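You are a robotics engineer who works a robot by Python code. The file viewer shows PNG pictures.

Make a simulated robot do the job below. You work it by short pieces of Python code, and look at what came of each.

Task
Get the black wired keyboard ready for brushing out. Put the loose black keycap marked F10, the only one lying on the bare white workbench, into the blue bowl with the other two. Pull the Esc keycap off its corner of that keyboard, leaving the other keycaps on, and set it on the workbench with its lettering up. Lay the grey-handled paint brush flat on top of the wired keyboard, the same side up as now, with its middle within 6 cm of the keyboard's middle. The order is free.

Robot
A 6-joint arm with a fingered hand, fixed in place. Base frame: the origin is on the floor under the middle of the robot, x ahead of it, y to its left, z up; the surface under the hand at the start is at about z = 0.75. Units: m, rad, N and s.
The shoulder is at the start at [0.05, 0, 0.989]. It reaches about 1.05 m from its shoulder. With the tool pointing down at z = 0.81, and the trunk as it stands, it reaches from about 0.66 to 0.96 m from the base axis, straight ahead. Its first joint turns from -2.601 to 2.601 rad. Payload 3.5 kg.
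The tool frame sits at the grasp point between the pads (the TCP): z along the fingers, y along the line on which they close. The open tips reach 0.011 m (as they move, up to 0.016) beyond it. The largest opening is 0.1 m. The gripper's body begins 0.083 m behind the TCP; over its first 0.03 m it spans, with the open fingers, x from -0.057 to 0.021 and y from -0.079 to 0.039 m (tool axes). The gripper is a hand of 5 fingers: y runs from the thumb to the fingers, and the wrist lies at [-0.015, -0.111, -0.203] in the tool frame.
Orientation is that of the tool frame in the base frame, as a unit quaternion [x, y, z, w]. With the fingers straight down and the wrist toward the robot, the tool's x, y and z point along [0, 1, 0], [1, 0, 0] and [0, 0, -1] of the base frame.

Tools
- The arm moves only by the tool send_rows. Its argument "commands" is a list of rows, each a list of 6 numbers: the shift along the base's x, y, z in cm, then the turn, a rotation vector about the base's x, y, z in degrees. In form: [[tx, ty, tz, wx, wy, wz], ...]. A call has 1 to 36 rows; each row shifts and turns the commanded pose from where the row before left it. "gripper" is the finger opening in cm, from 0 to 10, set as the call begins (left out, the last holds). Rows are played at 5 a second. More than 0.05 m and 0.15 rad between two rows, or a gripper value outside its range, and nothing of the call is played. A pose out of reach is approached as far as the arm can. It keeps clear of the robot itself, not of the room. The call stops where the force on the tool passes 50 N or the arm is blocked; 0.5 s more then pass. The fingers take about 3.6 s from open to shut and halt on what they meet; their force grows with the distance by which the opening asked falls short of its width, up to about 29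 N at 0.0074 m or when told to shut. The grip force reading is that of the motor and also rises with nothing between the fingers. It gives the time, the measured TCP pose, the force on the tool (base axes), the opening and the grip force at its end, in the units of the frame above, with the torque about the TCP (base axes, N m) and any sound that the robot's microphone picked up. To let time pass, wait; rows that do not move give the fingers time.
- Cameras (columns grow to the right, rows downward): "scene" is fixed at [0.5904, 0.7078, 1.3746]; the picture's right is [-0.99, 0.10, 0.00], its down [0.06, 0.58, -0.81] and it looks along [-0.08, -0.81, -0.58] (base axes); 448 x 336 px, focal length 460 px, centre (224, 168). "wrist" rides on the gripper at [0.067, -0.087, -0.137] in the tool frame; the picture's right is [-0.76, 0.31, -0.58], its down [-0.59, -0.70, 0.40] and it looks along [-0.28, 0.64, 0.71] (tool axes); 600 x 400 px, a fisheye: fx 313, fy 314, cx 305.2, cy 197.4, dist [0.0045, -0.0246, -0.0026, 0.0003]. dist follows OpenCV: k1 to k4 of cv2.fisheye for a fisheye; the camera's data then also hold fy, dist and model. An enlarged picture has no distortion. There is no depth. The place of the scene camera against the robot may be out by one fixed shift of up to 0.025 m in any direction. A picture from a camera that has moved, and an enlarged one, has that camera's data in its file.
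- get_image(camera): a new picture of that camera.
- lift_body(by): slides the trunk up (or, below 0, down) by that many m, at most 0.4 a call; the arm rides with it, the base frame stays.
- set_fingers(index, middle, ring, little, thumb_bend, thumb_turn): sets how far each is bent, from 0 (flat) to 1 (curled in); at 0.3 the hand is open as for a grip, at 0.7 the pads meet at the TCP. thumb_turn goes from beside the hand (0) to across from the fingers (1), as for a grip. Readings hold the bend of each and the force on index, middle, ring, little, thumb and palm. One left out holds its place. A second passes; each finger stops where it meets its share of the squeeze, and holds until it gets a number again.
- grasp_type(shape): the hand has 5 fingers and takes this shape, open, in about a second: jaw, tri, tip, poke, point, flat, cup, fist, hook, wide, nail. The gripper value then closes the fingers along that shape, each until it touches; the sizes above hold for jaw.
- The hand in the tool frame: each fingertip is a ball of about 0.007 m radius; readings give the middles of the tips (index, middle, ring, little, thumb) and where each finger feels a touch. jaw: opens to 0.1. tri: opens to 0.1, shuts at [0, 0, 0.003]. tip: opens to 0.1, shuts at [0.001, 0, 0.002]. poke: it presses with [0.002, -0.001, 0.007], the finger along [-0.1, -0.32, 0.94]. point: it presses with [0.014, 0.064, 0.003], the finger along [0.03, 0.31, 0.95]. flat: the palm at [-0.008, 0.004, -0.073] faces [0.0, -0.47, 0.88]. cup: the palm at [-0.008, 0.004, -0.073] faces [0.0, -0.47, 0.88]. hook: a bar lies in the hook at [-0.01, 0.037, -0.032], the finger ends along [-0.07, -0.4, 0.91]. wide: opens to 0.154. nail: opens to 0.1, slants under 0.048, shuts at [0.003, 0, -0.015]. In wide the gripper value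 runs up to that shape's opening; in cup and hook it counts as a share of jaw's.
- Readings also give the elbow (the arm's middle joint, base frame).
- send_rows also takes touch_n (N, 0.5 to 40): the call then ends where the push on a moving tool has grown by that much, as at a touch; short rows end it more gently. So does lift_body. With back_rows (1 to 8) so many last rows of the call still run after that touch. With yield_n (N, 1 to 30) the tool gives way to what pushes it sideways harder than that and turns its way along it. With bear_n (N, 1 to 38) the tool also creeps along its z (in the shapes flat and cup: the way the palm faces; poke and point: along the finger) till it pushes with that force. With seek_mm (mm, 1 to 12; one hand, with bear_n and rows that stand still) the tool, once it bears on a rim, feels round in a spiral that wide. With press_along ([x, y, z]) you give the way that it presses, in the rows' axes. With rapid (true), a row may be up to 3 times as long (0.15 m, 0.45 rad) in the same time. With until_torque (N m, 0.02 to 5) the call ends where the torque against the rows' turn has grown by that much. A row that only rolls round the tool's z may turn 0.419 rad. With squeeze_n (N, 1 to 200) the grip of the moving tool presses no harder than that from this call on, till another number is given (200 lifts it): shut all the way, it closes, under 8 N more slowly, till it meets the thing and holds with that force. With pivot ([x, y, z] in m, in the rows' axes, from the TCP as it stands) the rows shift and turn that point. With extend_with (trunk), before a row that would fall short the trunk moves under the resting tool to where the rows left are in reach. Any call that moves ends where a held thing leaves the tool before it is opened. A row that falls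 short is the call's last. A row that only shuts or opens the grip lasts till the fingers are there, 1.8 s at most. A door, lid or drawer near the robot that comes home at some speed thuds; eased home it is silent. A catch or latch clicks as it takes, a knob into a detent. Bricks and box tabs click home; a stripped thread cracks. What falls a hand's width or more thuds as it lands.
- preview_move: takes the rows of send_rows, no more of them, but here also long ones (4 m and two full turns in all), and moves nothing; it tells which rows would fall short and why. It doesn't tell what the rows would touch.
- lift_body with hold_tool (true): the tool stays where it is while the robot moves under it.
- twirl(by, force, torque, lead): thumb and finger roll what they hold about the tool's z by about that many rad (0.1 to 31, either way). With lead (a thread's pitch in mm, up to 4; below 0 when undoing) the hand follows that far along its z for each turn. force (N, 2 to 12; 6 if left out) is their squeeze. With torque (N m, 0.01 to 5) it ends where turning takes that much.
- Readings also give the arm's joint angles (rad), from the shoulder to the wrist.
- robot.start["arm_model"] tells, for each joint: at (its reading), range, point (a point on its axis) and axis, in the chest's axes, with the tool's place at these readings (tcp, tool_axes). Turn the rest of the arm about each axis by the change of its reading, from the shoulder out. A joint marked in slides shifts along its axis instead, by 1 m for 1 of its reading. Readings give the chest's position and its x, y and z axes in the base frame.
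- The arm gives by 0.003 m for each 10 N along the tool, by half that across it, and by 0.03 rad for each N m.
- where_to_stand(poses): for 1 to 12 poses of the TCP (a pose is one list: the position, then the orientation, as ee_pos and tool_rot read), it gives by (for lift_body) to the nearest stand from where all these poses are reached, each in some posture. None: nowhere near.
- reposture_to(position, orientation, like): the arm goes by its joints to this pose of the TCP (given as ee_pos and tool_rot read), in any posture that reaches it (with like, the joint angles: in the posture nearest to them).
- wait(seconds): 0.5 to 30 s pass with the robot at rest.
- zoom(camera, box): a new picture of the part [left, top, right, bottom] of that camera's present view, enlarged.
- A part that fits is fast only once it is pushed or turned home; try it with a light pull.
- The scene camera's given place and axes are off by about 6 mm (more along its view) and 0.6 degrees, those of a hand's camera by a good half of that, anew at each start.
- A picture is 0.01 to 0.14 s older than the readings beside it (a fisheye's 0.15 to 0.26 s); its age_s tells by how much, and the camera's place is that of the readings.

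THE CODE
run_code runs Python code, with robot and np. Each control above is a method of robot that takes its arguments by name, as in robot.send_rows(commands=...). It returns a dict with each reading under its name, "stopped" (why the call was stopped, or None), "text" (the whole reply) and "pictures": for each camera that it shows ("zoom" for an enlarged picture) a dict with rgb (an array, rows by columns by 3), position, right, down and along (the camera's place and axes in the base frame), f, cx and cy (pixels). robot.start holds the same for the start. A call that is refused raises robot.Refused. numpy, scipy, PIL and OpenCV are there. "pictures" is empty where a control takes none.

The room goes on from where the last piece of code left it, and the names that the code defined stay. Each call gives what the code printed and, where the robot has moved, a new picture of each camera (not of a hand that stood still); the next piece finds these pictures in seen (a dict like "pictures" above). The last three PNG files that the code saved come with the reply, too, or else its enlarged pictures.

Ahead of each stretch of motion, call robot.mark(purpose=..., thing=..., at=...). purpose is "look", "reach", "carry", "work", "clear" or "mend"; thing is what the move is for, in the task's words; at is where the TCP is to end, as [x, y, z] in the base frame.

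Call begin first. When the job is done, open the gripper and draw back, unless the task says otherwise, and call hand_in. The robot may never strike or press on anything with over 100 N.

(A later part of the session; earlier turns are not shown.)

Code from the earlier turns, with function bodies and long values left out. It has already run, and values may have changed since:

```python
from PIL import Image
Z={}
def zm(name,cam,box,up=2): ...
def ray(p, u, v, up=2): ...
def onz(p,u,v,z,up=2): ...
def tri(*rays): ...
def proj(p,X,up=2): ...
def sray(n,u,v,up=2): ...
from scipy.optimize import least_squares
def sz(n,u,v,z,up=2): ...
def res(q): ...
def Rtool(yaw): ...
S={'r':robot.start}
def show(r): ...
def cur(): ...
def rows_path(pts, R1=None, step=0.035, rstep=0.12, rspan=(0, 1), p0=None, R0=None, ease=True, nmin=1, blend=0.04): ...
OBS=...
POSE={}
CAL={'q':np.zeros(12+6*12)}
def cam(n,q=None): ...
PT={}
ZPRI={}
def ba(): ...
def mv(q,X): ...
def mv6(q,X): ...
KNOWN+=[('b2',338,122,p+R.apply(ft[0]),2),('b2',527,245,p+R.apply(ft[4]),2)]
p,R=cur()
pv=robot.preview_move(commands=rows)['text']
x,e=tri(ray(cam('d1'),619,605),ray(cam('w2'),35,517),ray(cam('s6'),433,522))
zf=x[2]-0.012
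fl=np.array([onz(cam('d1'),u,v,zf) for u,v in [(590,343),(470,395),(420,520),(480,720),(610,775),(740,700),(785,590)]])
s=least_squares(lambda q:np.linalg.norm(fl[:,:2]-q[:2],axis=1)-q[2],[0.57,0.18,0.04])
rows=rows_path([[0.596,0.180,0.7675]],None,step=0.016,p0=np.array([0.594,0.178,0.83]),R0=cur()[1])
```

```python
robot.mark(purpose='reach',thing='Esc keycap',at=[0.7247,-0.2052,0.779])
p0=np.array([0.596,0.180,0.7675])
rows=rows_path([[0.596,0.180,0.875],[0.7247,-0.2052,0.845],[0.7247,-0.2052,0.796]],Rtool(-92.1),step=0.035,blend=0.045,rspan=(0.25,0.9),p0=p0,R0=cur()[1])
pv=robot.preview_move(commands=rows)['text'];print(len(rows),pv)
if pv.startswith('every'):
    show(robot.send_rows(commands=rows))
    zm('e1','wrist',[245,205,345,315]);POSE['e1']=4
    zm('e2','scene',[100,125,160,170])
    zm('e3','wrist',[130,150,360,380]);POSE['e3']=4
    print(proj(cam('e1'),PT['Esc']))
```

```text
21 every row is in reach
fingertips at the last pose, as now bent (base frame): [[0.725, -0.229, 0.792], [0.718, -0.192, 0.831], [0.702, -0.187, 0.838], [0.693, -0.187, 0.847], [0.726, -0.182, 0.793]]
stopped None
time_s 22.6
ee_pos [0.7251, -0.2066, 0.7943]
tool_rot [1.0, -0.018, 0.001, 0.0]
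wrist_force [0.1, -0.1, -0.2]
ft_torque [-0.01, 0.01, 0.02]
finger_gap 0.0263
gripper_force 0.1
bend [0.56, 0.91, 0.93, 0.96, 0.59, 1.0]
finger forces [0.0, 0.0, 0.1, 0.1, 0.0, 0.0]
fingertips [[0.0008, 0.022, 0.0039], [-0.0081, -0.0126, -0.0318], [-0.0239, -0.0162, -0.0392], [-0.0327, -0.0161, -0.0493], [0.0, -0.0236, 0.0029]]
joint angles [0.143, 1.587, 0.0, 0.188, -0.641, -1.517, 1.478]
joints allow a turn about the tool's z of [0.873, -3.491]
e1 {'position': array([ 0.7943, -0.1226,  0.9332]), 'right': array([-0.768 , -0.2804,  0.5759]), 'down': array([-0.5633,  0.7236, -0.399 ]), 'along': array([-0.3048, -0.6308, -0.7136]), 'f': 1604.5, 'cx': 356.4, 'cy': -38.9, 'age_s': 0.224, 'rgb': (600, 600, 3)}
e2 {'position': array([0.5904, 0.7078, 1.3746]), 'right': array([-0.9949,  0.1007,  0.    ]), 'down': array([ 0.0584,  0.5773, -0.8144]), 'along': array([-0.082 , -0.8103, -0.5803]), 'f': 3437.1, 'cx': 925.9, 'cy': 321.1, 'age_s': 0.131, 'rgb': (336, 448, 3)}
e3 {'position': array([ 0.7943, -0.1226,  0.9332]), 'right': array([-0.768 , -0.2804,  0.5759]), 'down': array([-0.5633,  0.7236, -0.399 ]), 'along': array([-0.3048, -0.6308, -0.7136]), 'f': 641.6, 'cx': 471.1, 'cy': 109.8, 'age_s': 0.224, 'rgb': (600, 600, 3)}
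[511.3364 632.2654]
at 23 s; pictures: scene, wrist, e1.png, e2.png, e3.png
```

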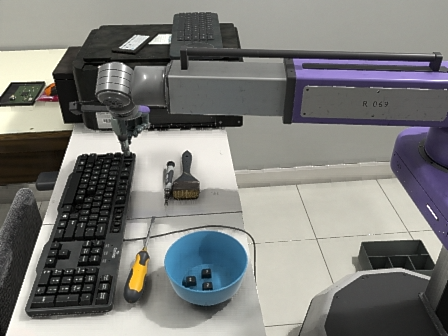

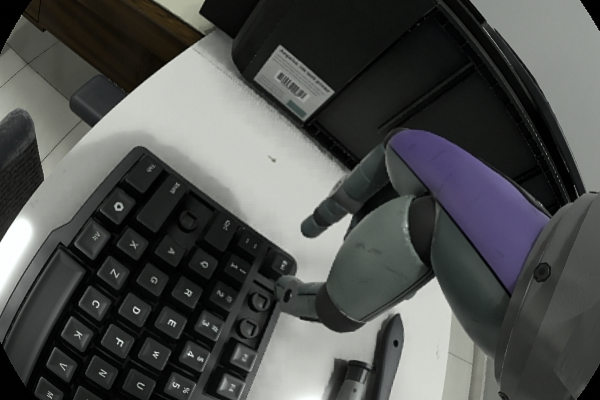

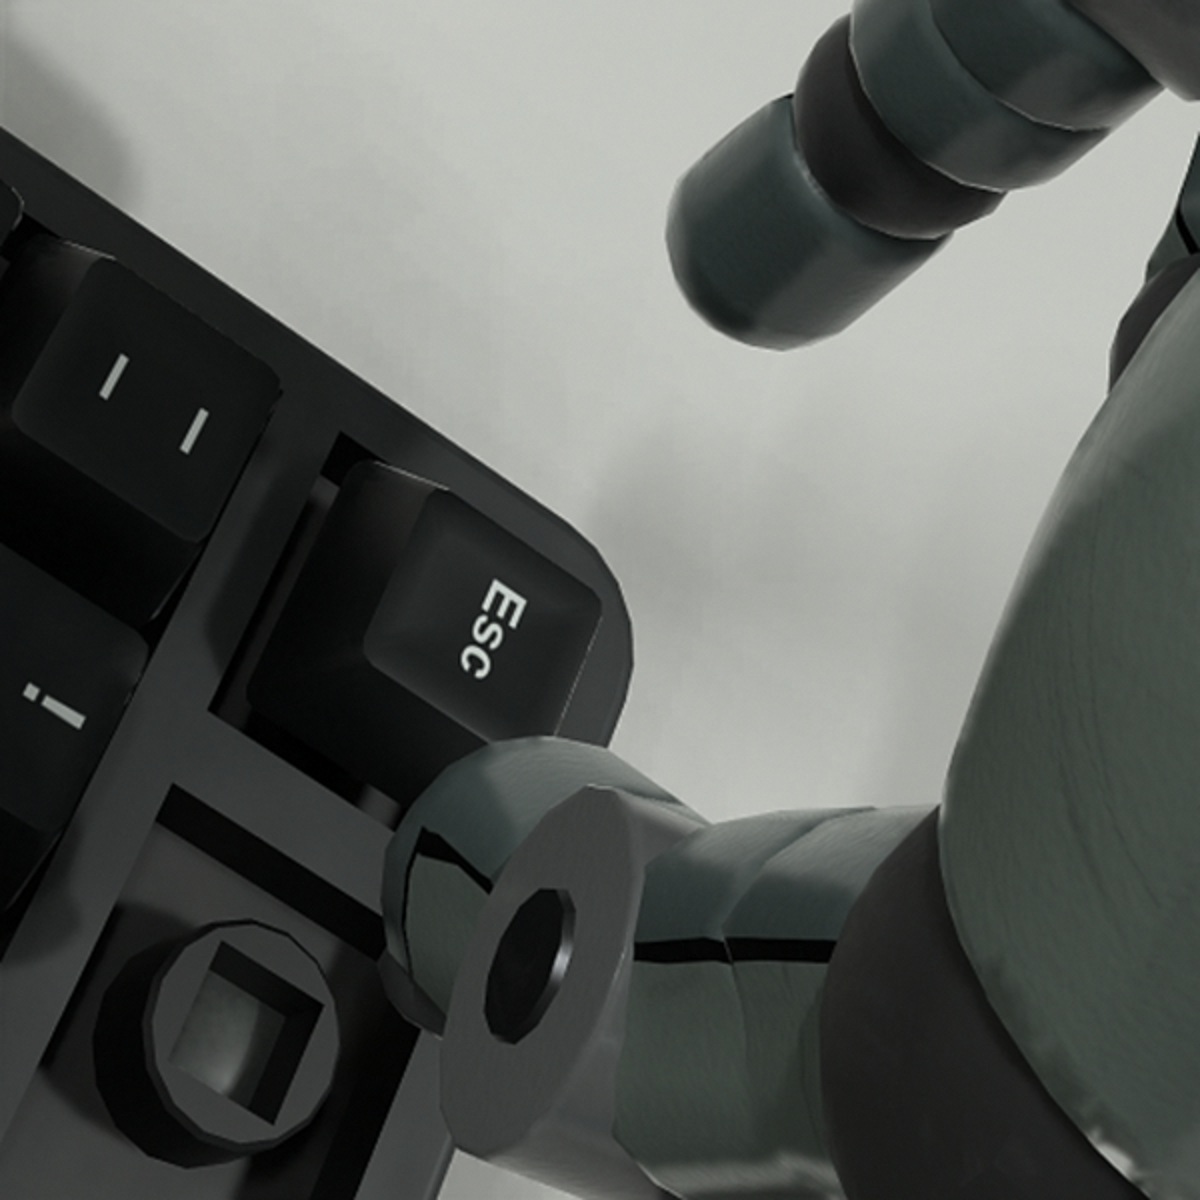

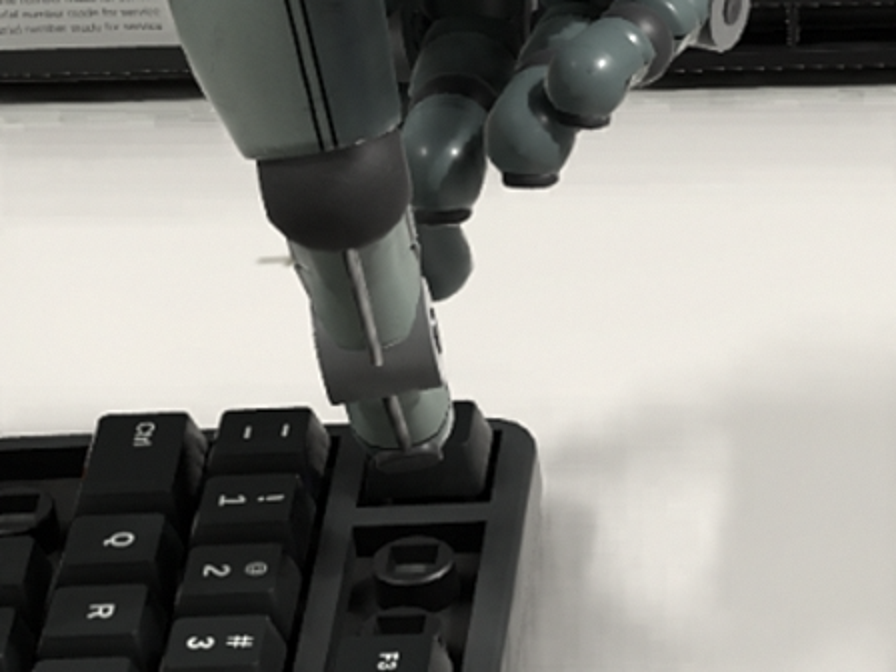

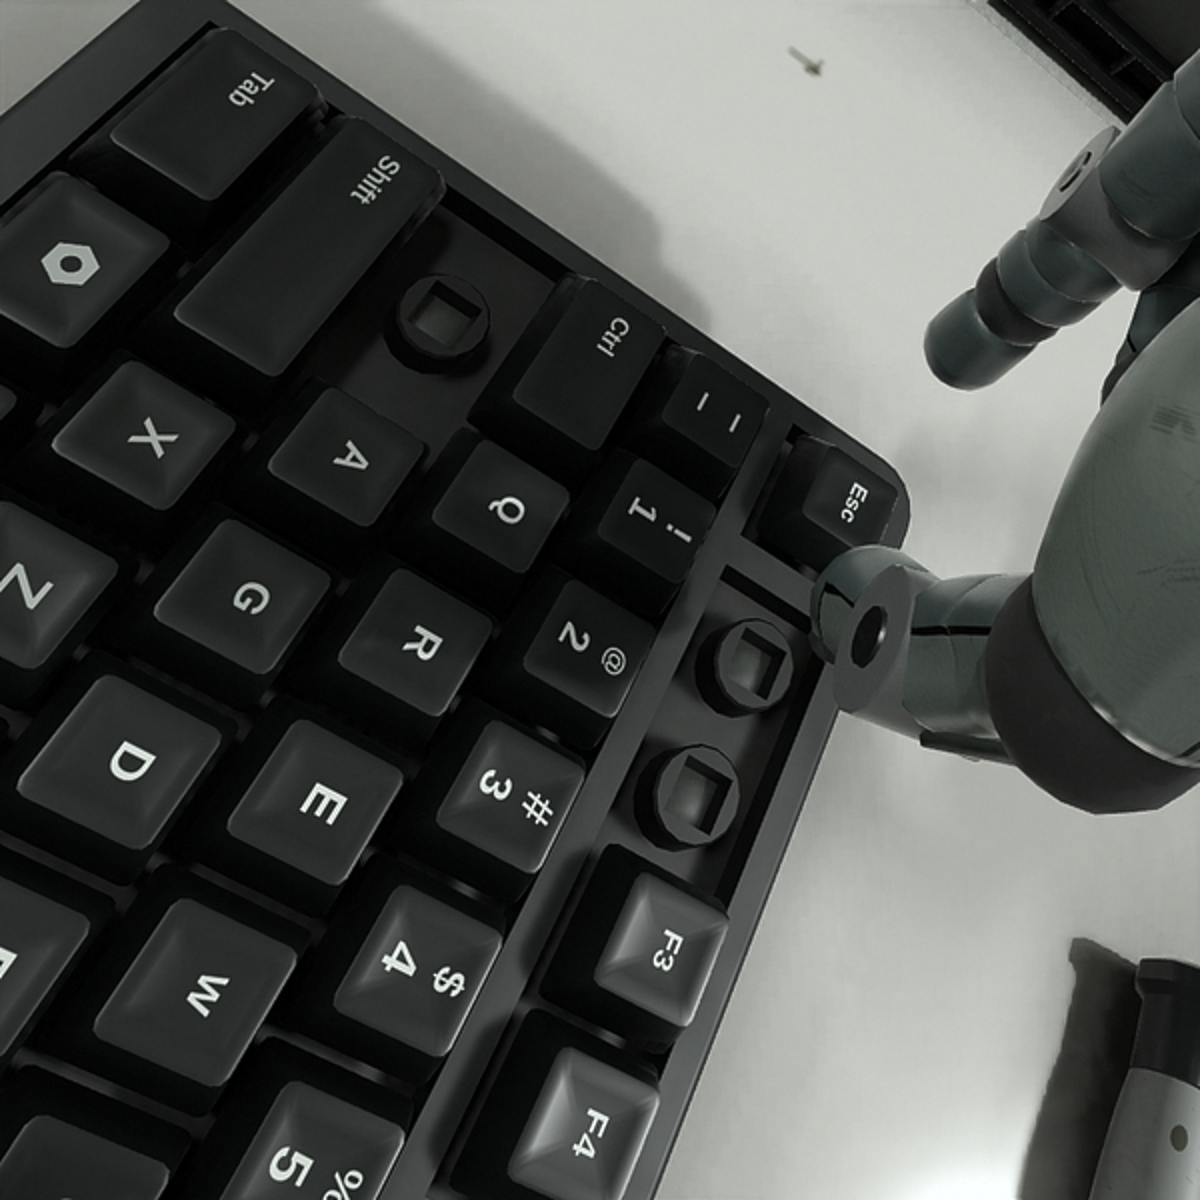

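```python
for k,(u,v) in {'Esc':(492,630),'E2':(607,600),'E3':(441,484),'E4':(360,655),'wellD':(209,712)}.items(): OBS[k].append(('e1',u,v))
for k,(u,v) in {'F3':(667,950),'F4':(591,1134),'4':(399,958),'5':(289,1165),'R':(423,643),'D':(131,762),'X':(152,437),'mark':(813,67),'dot':(1179,1138)}.items(): OBS[k].append(('e3',u,v))
OBS['bF11'].append(('d1',619,605))
import inspect
def ba():
    keys=list(OBS);nq=len(CAL['q'])
    X0=np.array([PT[k] if k in PT else tri(*[ray(cam(n),u,v) for n,u,v in OBS[k]])[0] for k in keys])
    sig=np.r_[[0.0025]*3,[0.005]*3,[0.012]*3,[0.008]*3,np.tile([0.0006]*3+[0.002]*3,12)]
    used=set(n for k in keys for n,_,_ in OBS[k])|set(k[0] for k in KNOWN)
    def res(x):
        q=x[:nq];X=x[nq:].reshape(-1,3);r=list(q/sig);C={n:cam(n,q) for n in used}
        for k,Xk in zip(keys,X):
            for n,u,v in OBS[k]: r+=list((proj(C[n],Xk)-[u,v])/max(1.5,Z[n]['f']*2*0.0007))
            if k in ZPRI: r.append((Xk[2]-ZPRI[k][0])/ZPRI[k][1])
        for n,u,v,Xk,i in KNOWN:
            d=np.linalg.norm(Xk-C[n]['position'])
            r+=list((proj(C[n],Xk+q[12+6*i:15+6*i])-[u,v])/(0.0006/d*Z[n]['f']*2))
        return np.array(r)
    s=least_squares(res,np.r_[CAL['q'],X0.ravel()],loss='soft_l1',x_scale=0.001,max_nfev=25)
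    CAL['q']=s.x[:nq]
    print('cal',s.x[:12],'rms',np.sqrt(np.mean(s.fun**2)),'max',np.abs(s.fun).max())
    for k,X in zip(keys,s.x[nq:].reshape(-1,3)): PT[k]=X
ba()
for k in ['Esc','E1','E2','E3','E4','wellA','wellC','wellD','mark','hole','nail1','nail2','dot','ntxt','M','9']: print(k,PT[k])
print(CAL['q'][12:42].reshape(-1,6))
p,R=cur();ec=np.mean([PT[k] for k in ['E1','E2','E3','E4']],0);print(ec,ec-p-CAL['q'][36:39])
print('F10 in tool at grasp',onz(cam('c1'),512,460,PT['ntxt'][2]))
```

```text
cal [-0.0016  0.0004 -0.0066  0.0017  0.002   0.0044  0.0072  0.0004 -0.0091
  0.0032  0.0036  0.0051] rms 0.5625193491409883 max 4.68076497460379
Esc [ 0.724  -0.2065  0.7737]
E1 [ 0.7181 -0.2     0.7734]
E2 [ 0.7175 -0.2123  0.7738]
E3 [ 0.731  -0.2126  0.7743]
E4 [ 0.7318 -0.2001  0.7743]
wellA [ 0.7152 -0.1958  0.7655]
wellC [ 0.7143 -0.217   0.7647]
wellD [ 0.7358 -0.1963  0.7657]
mark [ 0.7553 -0.2988  0.7485]
hole [ 0.5898 -0.2021  0.7587]
nail1 [ 0.6141 -0.0874  0.7633]
nail2 [ 0.5961 -0.0863  0.7634]
dot [ 0.6336 -0.1497  0.7654]
ntxt [ 0.6672 -0.159   0.7599]
M [ 0.8128 -0.0719  0.7728]
9 [ 0.7595 -0.0362  0.7731]
[[ 0.0001 -0.0002 -0.0003  0.0003 -0.0004 -0.0004]
 [ 0.0006  0.0006 -0.0015  0.003   0.0003  0.0016]
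 [-0.0007 -0.0003  0.0002 -0.001  -0.0024 -0.0063]
 [-0.0003 -0.0001  0.0001 -0.0003  0.0007 -0.0001]
 [ 0.0002  0.0001  0.0011  0.0002  0.0005  0.0009]]
[ 0.7246 -0.2062  0.7739] [-0.0007  0.0003 -0.0214]
F10 in tool at grasp [ 0.6766 -0.1553  0.7599]
at 23 s; pictures: none, as the robot has not moved
```

```python
a=tri(ray(cam('a6'),545,473),ray(cam('e1'),221,941));b=tri(ray(cam('a6'),610,572),ray(cam('e1'),324,1006));print(a,b)
if max(a[0][2],b[0][2])<0.7662:
    robot.mark(purpose='reach',thing='Esc keycap',at=[0.7241,-0.2052,0.7777])
    show(robot.send_rows(commands=[[-0.04,0,-0.5,0,0,0],[-0.04,0,-0.5,0,0,0],[0,0,-0.4,0,0,0],[0,0,-0.25,0,0,0],[0,0,-0.18,0,0,0]],touch_n=3))
    zm('f1','wrist',[250,205,350,315]);POSE['f1']=5
    zm('f2','scene',[100,130,160,175])
```

```text
(array([ 0.7299, -0.1844,  0.766 ]), [array([-0., -0.,  0.]), array([ 0.,  0., -0.])]) (array([ 0.7223, -0.1841,  0.7659]), [array([-0., -0.,  0.]), array([ 0.,  0., -0.])])
stopped None
time_s 24.0
ee_pos [0.7252, -0.2041, 0.7768]
tool_rot [1.0, -0.022, 0.001, -0.001]
wrist_force [0.3, -0.9, 0.7]
ft_torque [0.03, 0.02, 0.01]
finger_gap 0.0263
gripper_force 0.0
bend [0.56, 0.91, 0.93, 0.96, 0.59, 1.0]
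finger forces [0.0, 0.0, 0.0, 0.0, 0.6, 0.0]
fingertips [[0.0008, 0.022, 0.0039], [-0.0081, -0.0126, -0.0318], [-0.0239, -0.0162, -0.0392], [-0.0327, -0.0161, -0.0493], [0.0, -0.0236, 0.0029]]
joint angles [0.14, 1.559, 0.0, 0.19, -0.642, -1.501, 1.503]
touch [None, None, None, None, [-0.0014, -0.0239, 0.0121]]
joints allow a turn about the tool's z of [0.873, -3.491]
heard click
f1 {'position': array([ 0.795 , -0.1226,  0.9135]), 'right': array([-0.7695, -0.2748,  0.5764]), 'down': array([-0.5578,  0.7285, -0.3975]), 'along': array([-0.3107, -0.6274, -0.714 ]), 'f': 1606.4, 'cx': 328.5, 'cy': -38.9, 'age_s': 0.195, 'rgb': (600, 600, 3)}
f2 {'position': array([0.5904, 0.7078, 1.3746]), 'right': array([-0.9949,  0.1007,  0.    ]), 'down': array([ 0.0584,  0.5773, -0.8144]), 'along': array([-0.082 , -0.8103, -0.5803]), 'f': 3437.1, 'cx': 925.9, 'cy': 283.7, 'age_s': 0.102, 'rgb': (336, 448, 3)}
at 24 s; pictures: scene, wrist, f1.png, f2.png
```

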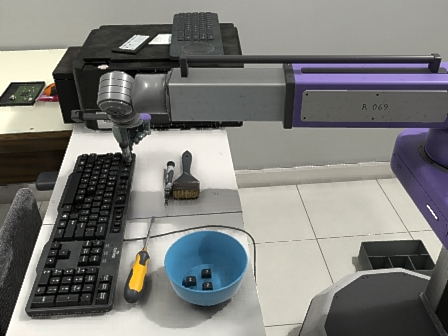

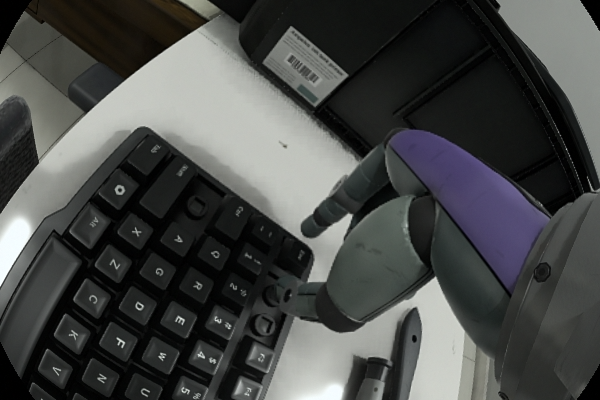

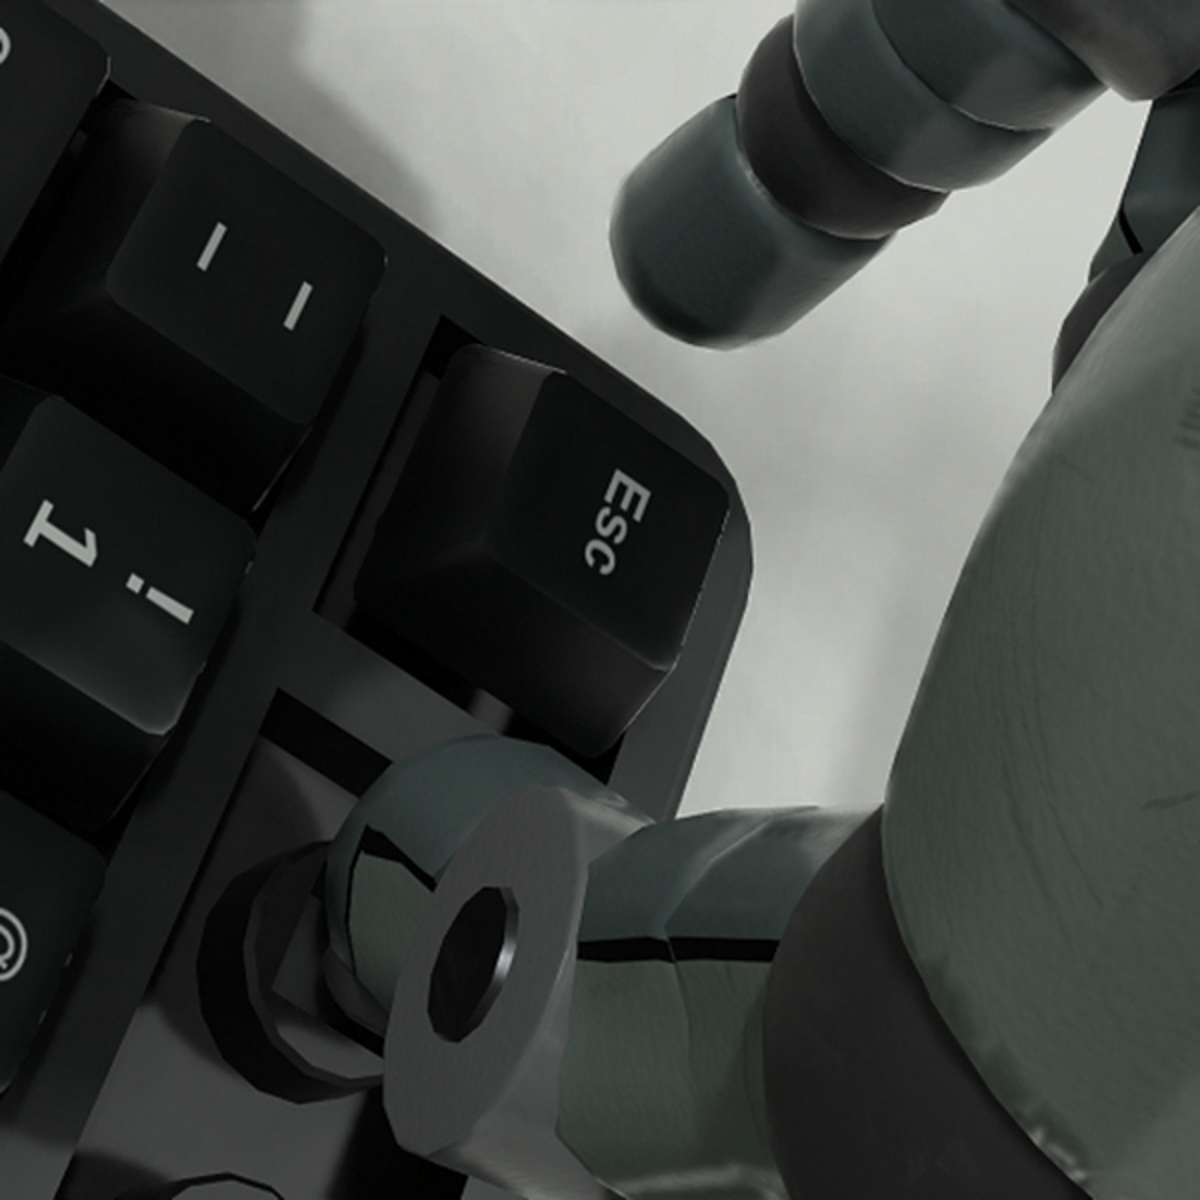

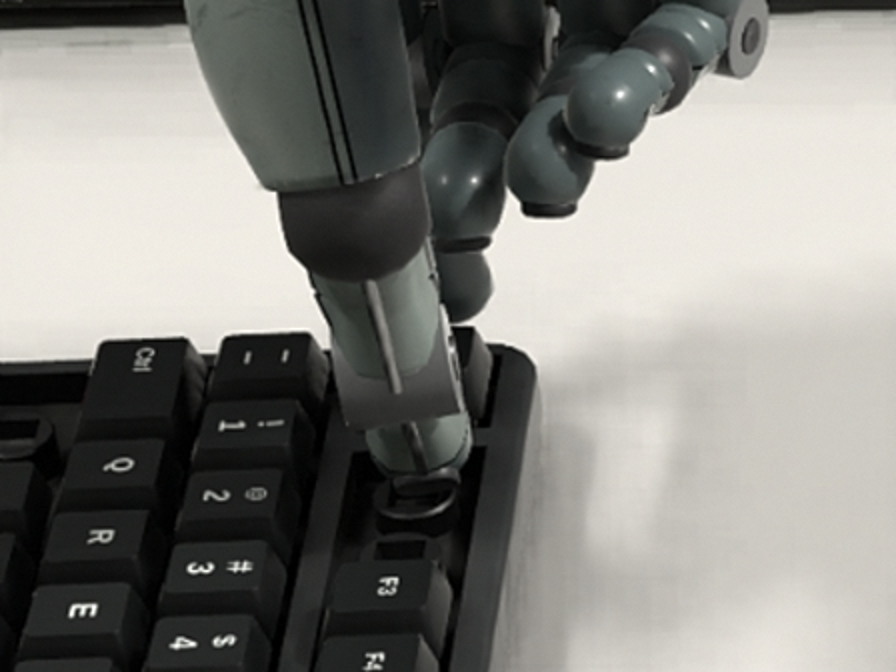

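```python
print(S['r']['text'])
def fitpose(n,obs,i):
    def res(e):
        q=CAL['q'].copy();q[12+6*i:18+6*i]=e
        return np.r_[np.concatenate([(proj(cam(n,q),PT[k])-uv)/2 for k,uv in obs.items()]),e[:3]/0.002,e[3:]/0.002]
    s=least_squares(res,np.zeros(6),x_scale=0.001);CAL['q'][12+6*i:18+6*i]=s.x;print(s.x,s.fun)
    return s.x
e=fitpose('f1',{'Esc':(616,522),'E1':(668,678),'E2':(733,492),'E3':(560,366),'E4':(484,552),'wellD':(313,609)},5)
c=cam('f1');p,R=cur()
# TCP from camera
ce=cam('e1');pe=np.array([0.7251,-0.2066,0.7943])+CAL['q'][36:39]
Me=np.c_[ce['right'],ce['down'],ce['along']];tc=Me.T@(pe-ce['position'])
print(tc, c['position']+np.c_[c['right'],c['down'],c['along']]@tc, ec)
for n,pp in [('w1',robot.start['ee_pos']),('a1',[0.679,-0.0759,0.8061]),('b1',[0.6664,-0.1584,0.7809]),('d1',[0.5933,0.1784,0.8294]),('e1',[0.7251,-0.2066,0.7943]),('f1',p)]:
    z=Z[n];print(n,np.c_[z['right'],z['down'],z['along']].T@(np.array(pp)-z['position']))
print('socket corner',tri(ray(cam('e1'),168,1058),ray(cam('f1'),272,995)),onz(cam('e1'),168,1058,0.766),onz(cam('f1'),272,995,0.766))
```

```text
time_s: 24.0
ee_pos: [0.7252, -0.2041, 0.7768]
tool_rot: [1.0, -0.022, 0.001, -0.001]
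wrist_force: [0.3, -0.9, 0.7]
ft_torque: [0.03, 0.02, 0.01]
finger_gap: 0.0263
gripper_force: 0.0
shape: tip
bend: [0.56, 0.91, 0.93, 0.96, 0.59, 1.0]
finger forces: [0.0, 0.0, 0.0, 0.0, 0.6, 0.0]
fingertips: [[0.0008, 0.022, 0.0039], [-0.0081, -0.0126, -0.0318], [-0.0239, -0.0162, -0.0392], [-0.0327, -0.0161, -0.0493], [0.0, -0.0236, 0.0029]]
touch: [-, -, -, -, [-0.0014, -0.0239, 0.0121]]
joint angles: [0.14, 1.559, 0.0, 0.19, -0.642, -1.501, 1.503]
elbow: [0.6137, -0.0798, 0.9833]
joints allow a turn about the tool's z of: [0.873, -3.491]
trunk travel left (down, up): [-0.484, 0.226]
chest position: [0.0006, 0.0004, 0.988]
chest axes: [[1.0, 0.0, -0.0009], [0.0, 1.0, -0.0004], [0.0009, 0.0004, 1.0]]
heard: click
[-0.001  -0.0006 -0.0006  0.0001  0.0008 -0.0001] [ 1.4017  0.4813 -1.2152 -0.8076  1.0697  0.5393 -0.7145  0.051  -1.7749
 -1.6971  1.3277  1.4985 -0.4902 -0.3106 -0.3185  0.0417  0.3939 -0.0529]
[-0.0019  0.0336  0.1798] [ 0.7239 -0.2064  0.774 ] [ 0.7246 -0.2062  0.7739]
w1 [-0.0028  0.0328  0.1721]
a1 [-0.0025  0.0338  0.1727]
b1 [-0.0013  0.0329  0.171 ]
d1 [-0.0017  0.0335  0.173 ]
e1 [-0.0033  0.0336  0.1732]
f1 [-0.0027  0.0339  0.1704]
socket corner (array([ 0.7258, -0.1808,  0.7551]), [array([-0.0001,  0.0001, -0.    ]), array([ 0.0001, -0.0001,  0.    ])]) [ 0.7301 -0.1771  0.766 ] [ 0.7305 -0.1765  0.766 ]
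at 24 s; pictures: none, as the robot has not moved
```

```python
zm('f3','scene',[105,140,161,182])
A=np.concatenate([Z['s4']['rgb'][60:260,120:280],Z['f3']['rgb'][60:260,120:280]],1)
A=(255*(A/255.)**0.55).astype(np.uint8)
Image.fromarray(A).resize((1280,800),Image.BICUBIC).save('cmp.png')
```

```text
f3 {'position': array([0.5904, 0.7078, 1.3746]), 'right': array([-0.9949,  0.1007,  0.    ]), 'down': array([ 0.0584,  0.5773, -0.8144]), 'along': array([-0.082 , -0.8103, -0.5803]), 'f': 3682.6, 'cx': 952.0, 'cy': 224.0, 'age_s': 0.102, 'rgb': (336, 448, 3)}
at 24 s; pictures: f3.png, cmp.png
```

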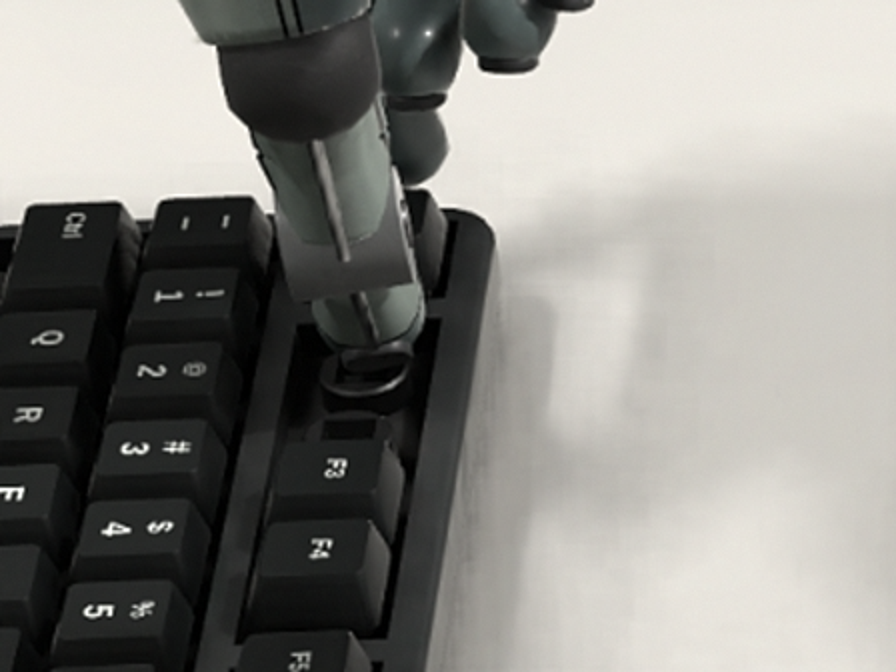

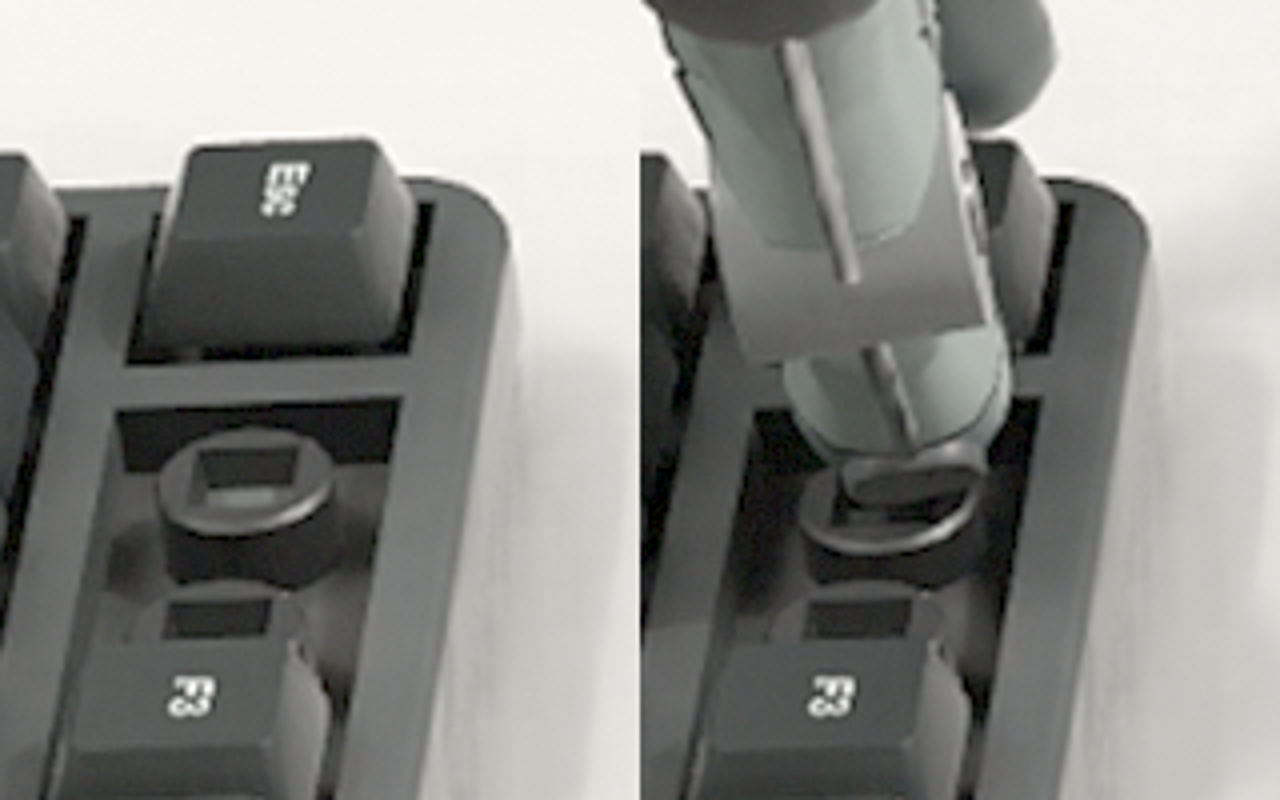

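```python
robot.mark(purpose='mend',thing='Esc keycap',at=[0.725,-0.2052,0.7799])
show(robot.send_rows(commands=[[0.09,0,0.22,0,0,0]]))
zm('f3','scene',[105,140,161,182])
A=np.concatenate([Z['s4']['rgb'][60:260,120:280],Z['f3']['rgb'][60:260,120:280]],1)
A=(255*(A/255.)**0.55).astype(np.uint8)
Image.fromarray(A).resize((1280,800),Image.BICUBIC).save('cmp.png')
```

```text
stopped None
time_s 24.7
ee_pos [0.7253, -0.2037, 0.7791]
tool_rot [1.0, -0.022, 0.001, -0.001]
wrist_force [0.0, -1.6, -0.1]
ft_torque [0.0, -0.02, -0.02]
finger_gap 0.0281
gripper_force 0.0
bend [0.56, 0.91, 0.93, 0.96, 0.57, 1.0]
finger forces [0.0, 0.0, 0.0, 0.1, 0.0, 0.0]
fingertips [[0.0008, 0.022, 0.0039], [-0.0081, -0.0126, -0.0318], [-0.0239, -0.0162, -0.0392], [-0.0327, -0.0161, -0.0493], [0.0, -0.0225, 0.0017]]
joint angles [0.14, 1.562, 0.0, 0.19, -0.642, -1.504, 1.501]
joints allow a turn about the tool's z of [0.873, -3.491]
f3 {'position': array([0.5904, 0.7078, 1.3746]), 'right': array([-0.9949,  0.1007,  0.    ]), 'down': array([ 0.0584,  0.5773, -0.8144]), 'along': array([-0.082 , -0.8103, -0.5803]), 'f': 3682.6, 'cx': 952.0, 'cy': 224.0, 'age_s': 0.104, 'rgb': (336, 448, 3)}
at 25 s; pictures: scene, wrist, f3.png, cmp.png
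```

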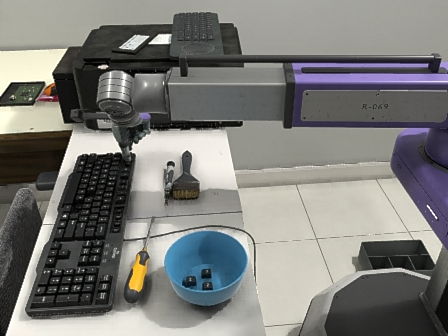

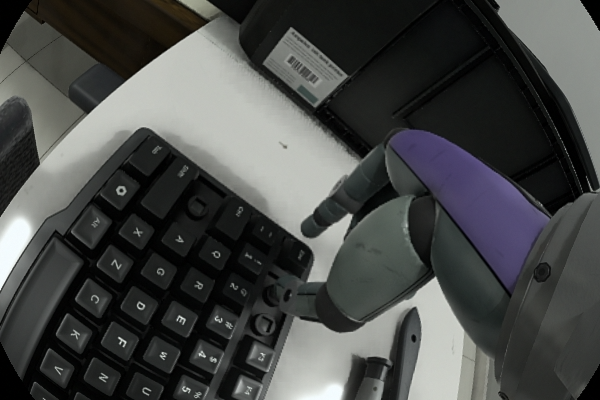

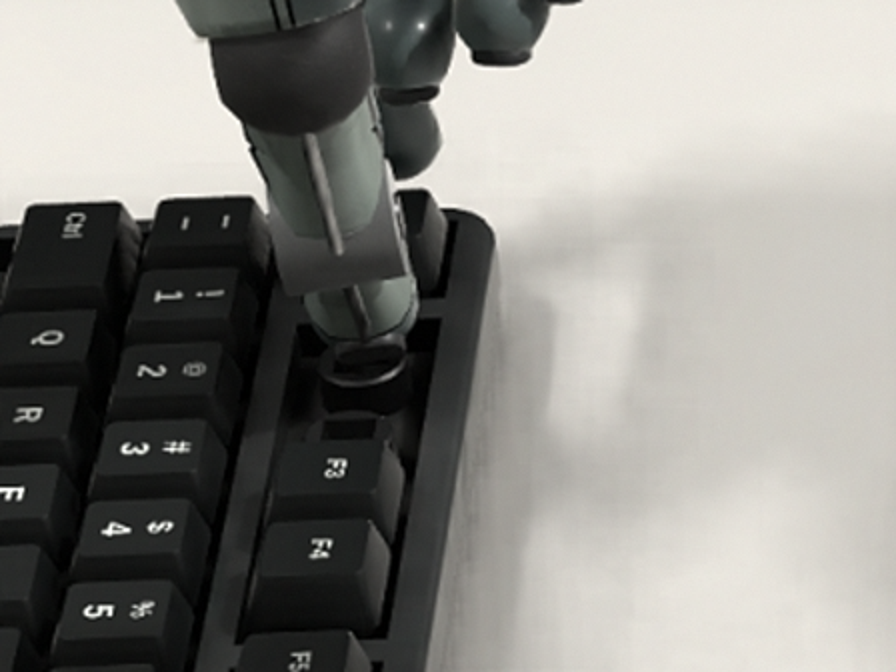

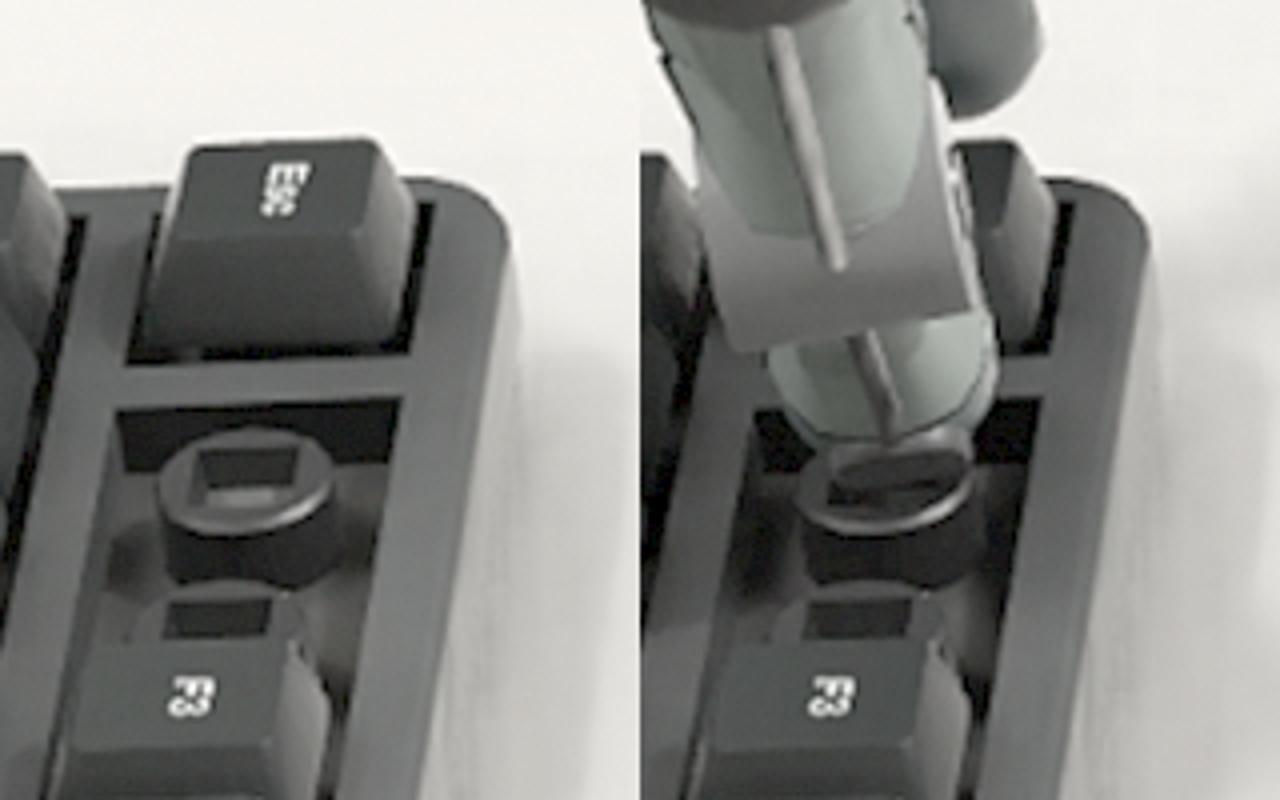

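```python
robot.mark(purpose='reach',thing='Esc keycap',at=[0.725,-0.2052,0.7799])
show(robot.send_rows(commands=[[0]*6],gripper=0,squeeze_n=14))
zm('g1','wrist',[250,205,350,315])
zm('f3','scene',[105,140,161,182])
A=np.concatenate([Z['s4']['rgb'][60:260,120:280],Z['f3']['rgb'][60:260,120:280]],1)
A=(255*(A/255.)**0.55).astype(np.uint8)
Image.fromarray(A).resize((1280,800),Image.BICUBIC).save('cmp.png')
```

```text
stopped None
time_s 26.9
ee_pos [0.7253, -0.2039, 0.7801]
tool_rot [1.0, -0.022, 0.001, 0.0]
wrist_force [0.7, 1.2, 2.7]
ft_torque [0.01, -0.01, -0.02]
finger_gap 0.0012
gripper_force 5.7
bend [0.71, 0.95, 0.98, 1.0, 0.74, 1.0]
finger forces [0.0, 0.0, 0.0, 0.1, 0.1, 0.1]
fingertips [[0.0021, 0.005, 0.0012], [-0.0077, -0.0132, -0.0383], [-0.0227, -0.0188, -0.0477], [-0.031, -0.0178, -0.0583], [0.001, -0.0059, 0.001]]
joint angles [0.14, 1.562, 0.0, 0.19, -0.642, -1.504, 1.501]
mean force [0.11, 0.01, 0.37]
joints allow a turn about the tool's z of [0.873, -3.491]
heard click
g1 {'position': array([ 0.7957, -0.1206,  0.9183]), 'right': array([-0.7714, -0.273 ,  0.5749]), 'down': array([-0.5561,  0.7284, -0.4002]), 'along': array([-0.3096, -0.6284, -0.7136]), 'f': 1606.4, 'cx': 328.5, 'cy': -38.9, 'age_s': 0.221, 'rgb': (600, 600, 3)}
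f3 {'position': array([0.5904, 0.7078, 1.3746]), 'right': array([-0.9949,  0.1007,  0.    ]), 'down': array([ 0.0584,  0.5773, -0.8144]), 'along': array([-0.082 , -0.8103, -0.5803]), 'f': 3682.6, 'cx': 952.0, 'cy': 224.0, 'age_s': 0.128, 'rgb': (336, 448, 3)}
at 27 s; pictures: scene, wrist, g1.png, f3.png, cmp.png
```

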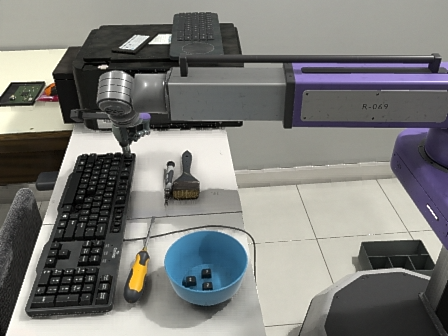

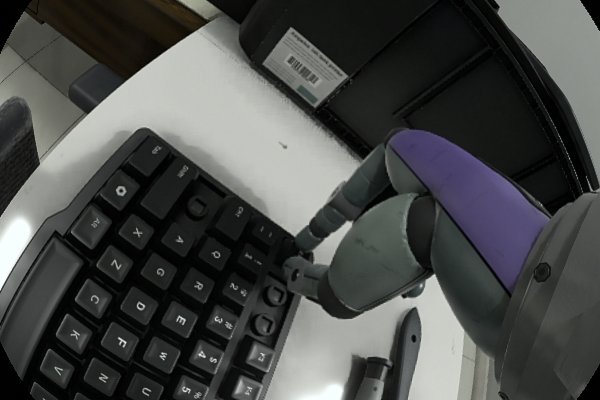

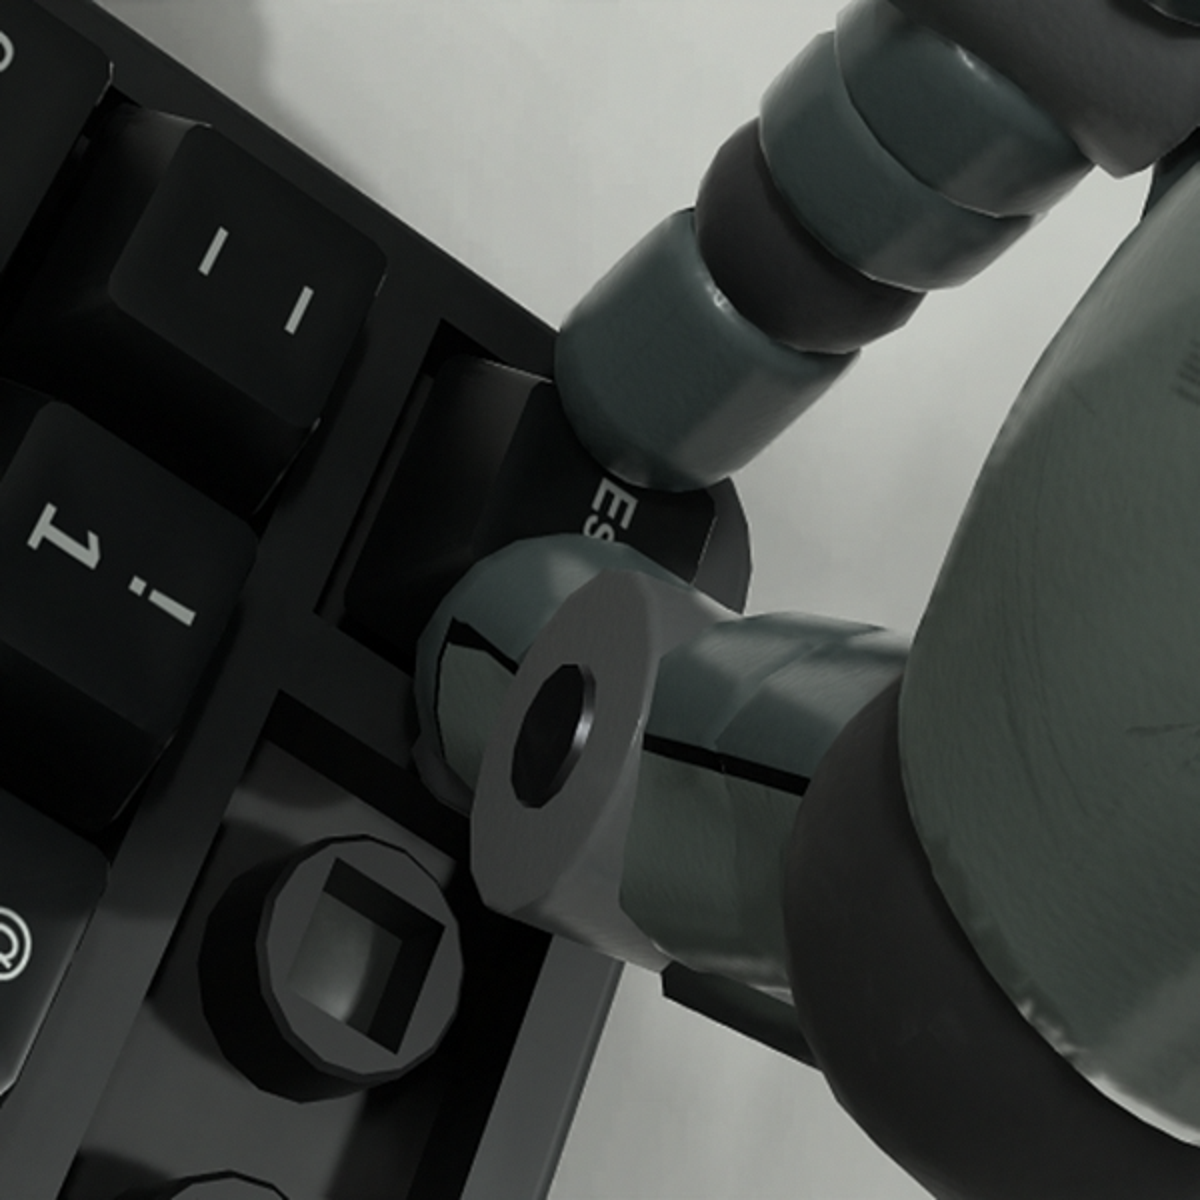

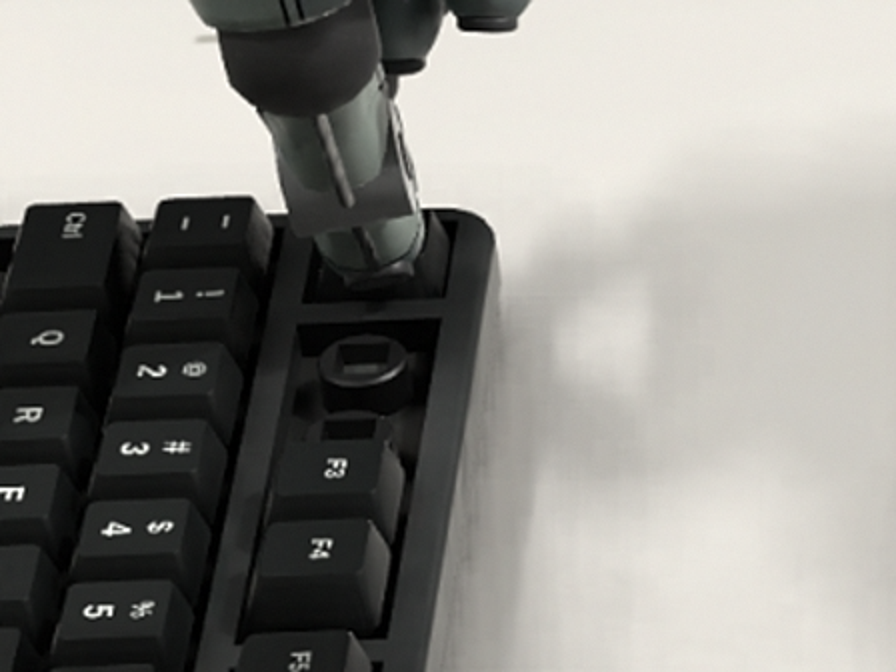

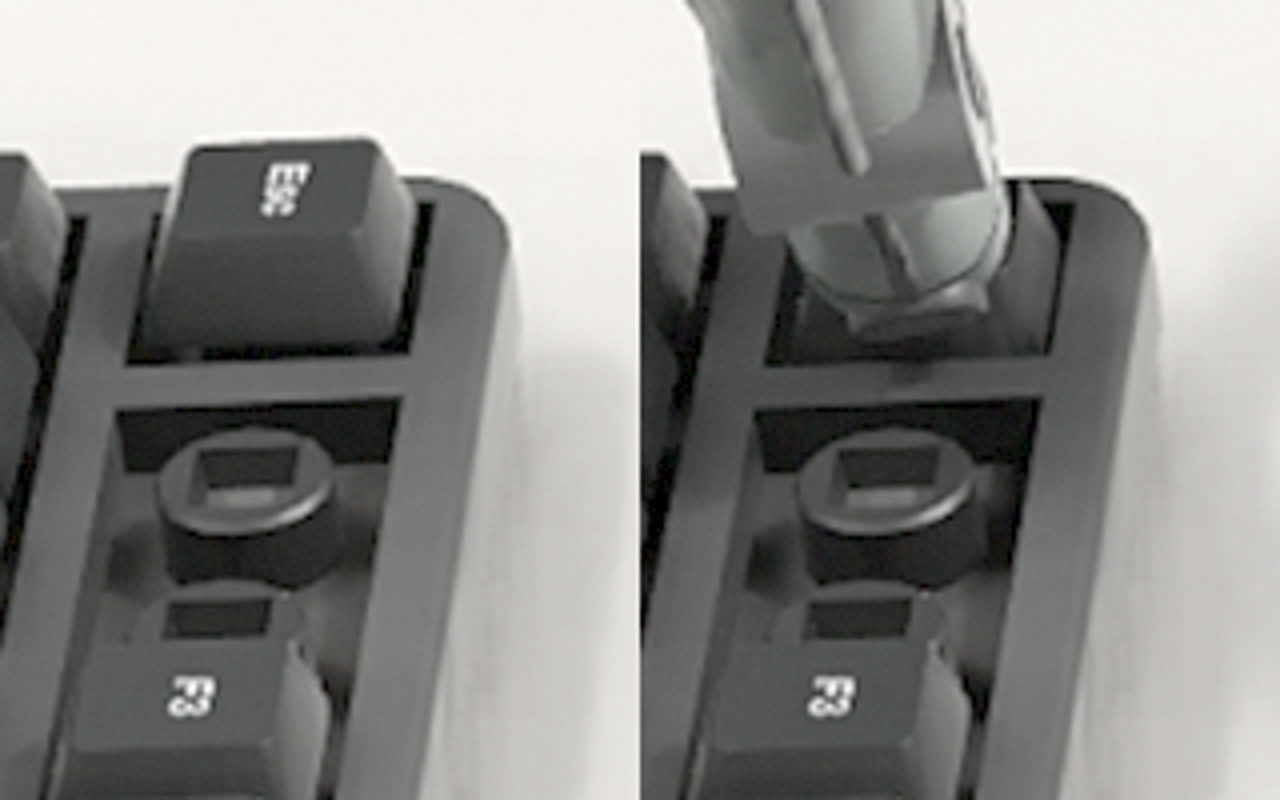

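```python
r=robot.get_image(camera='wrist');print(r['text'])
zm('g1','wrist',[262,215,332,295]);POSE['g1']=6
A=(255*(Z['g1']['rgb']/255.)**0.55).astype(np.uint8);Image.fromarray(A).resize((1200,1200),Image.BICUBIC).save('g1.png')
zm('f3','scene',[105,140,161,182])
A=np.concatenate([Z['s4']['rgb'][60:260,120:280],Z['f3']['rgb'][60:260,120:280]],1)
A=(255*(A/255.)**0.55).astype(np.uint8)
Image.fromarray(A).resize((1280,800),Image.BICUBIC).save('cmp.png')
```

```text
taken
g1 {'position': array([ 0.7957, -0.1206,  0.9183]), 'right': array([-0.7714, -0.273 ,  0.5749]), 'down': array([-0.5561,  0.7284, -0.4002]), 'along': array([-0.3096, -0.6284, -0.7136]), 'f': 2238.2, 'cx': 360.8, 'cy': -125.2, 'age_s': 0.221, 'rgb': (600, 600, 3)}
f3 {'position': array([0.5904, 0.7078, 1.3746]), 'right': array([-0.9949,  0.1007,  0.    ]), 'down': array([ 0.0584,  0.5773, -0.8144]), 'along': array([-0.082 , -0.8103, -0.5803]), 'f': 3682.6, 'cx': 952.0, 'cy': 224.0, 'age_s': 0.128, 'rgb': (336, 448, 3)}
at 27 s; pictures: g1.png, f3.png, cmp.png
```

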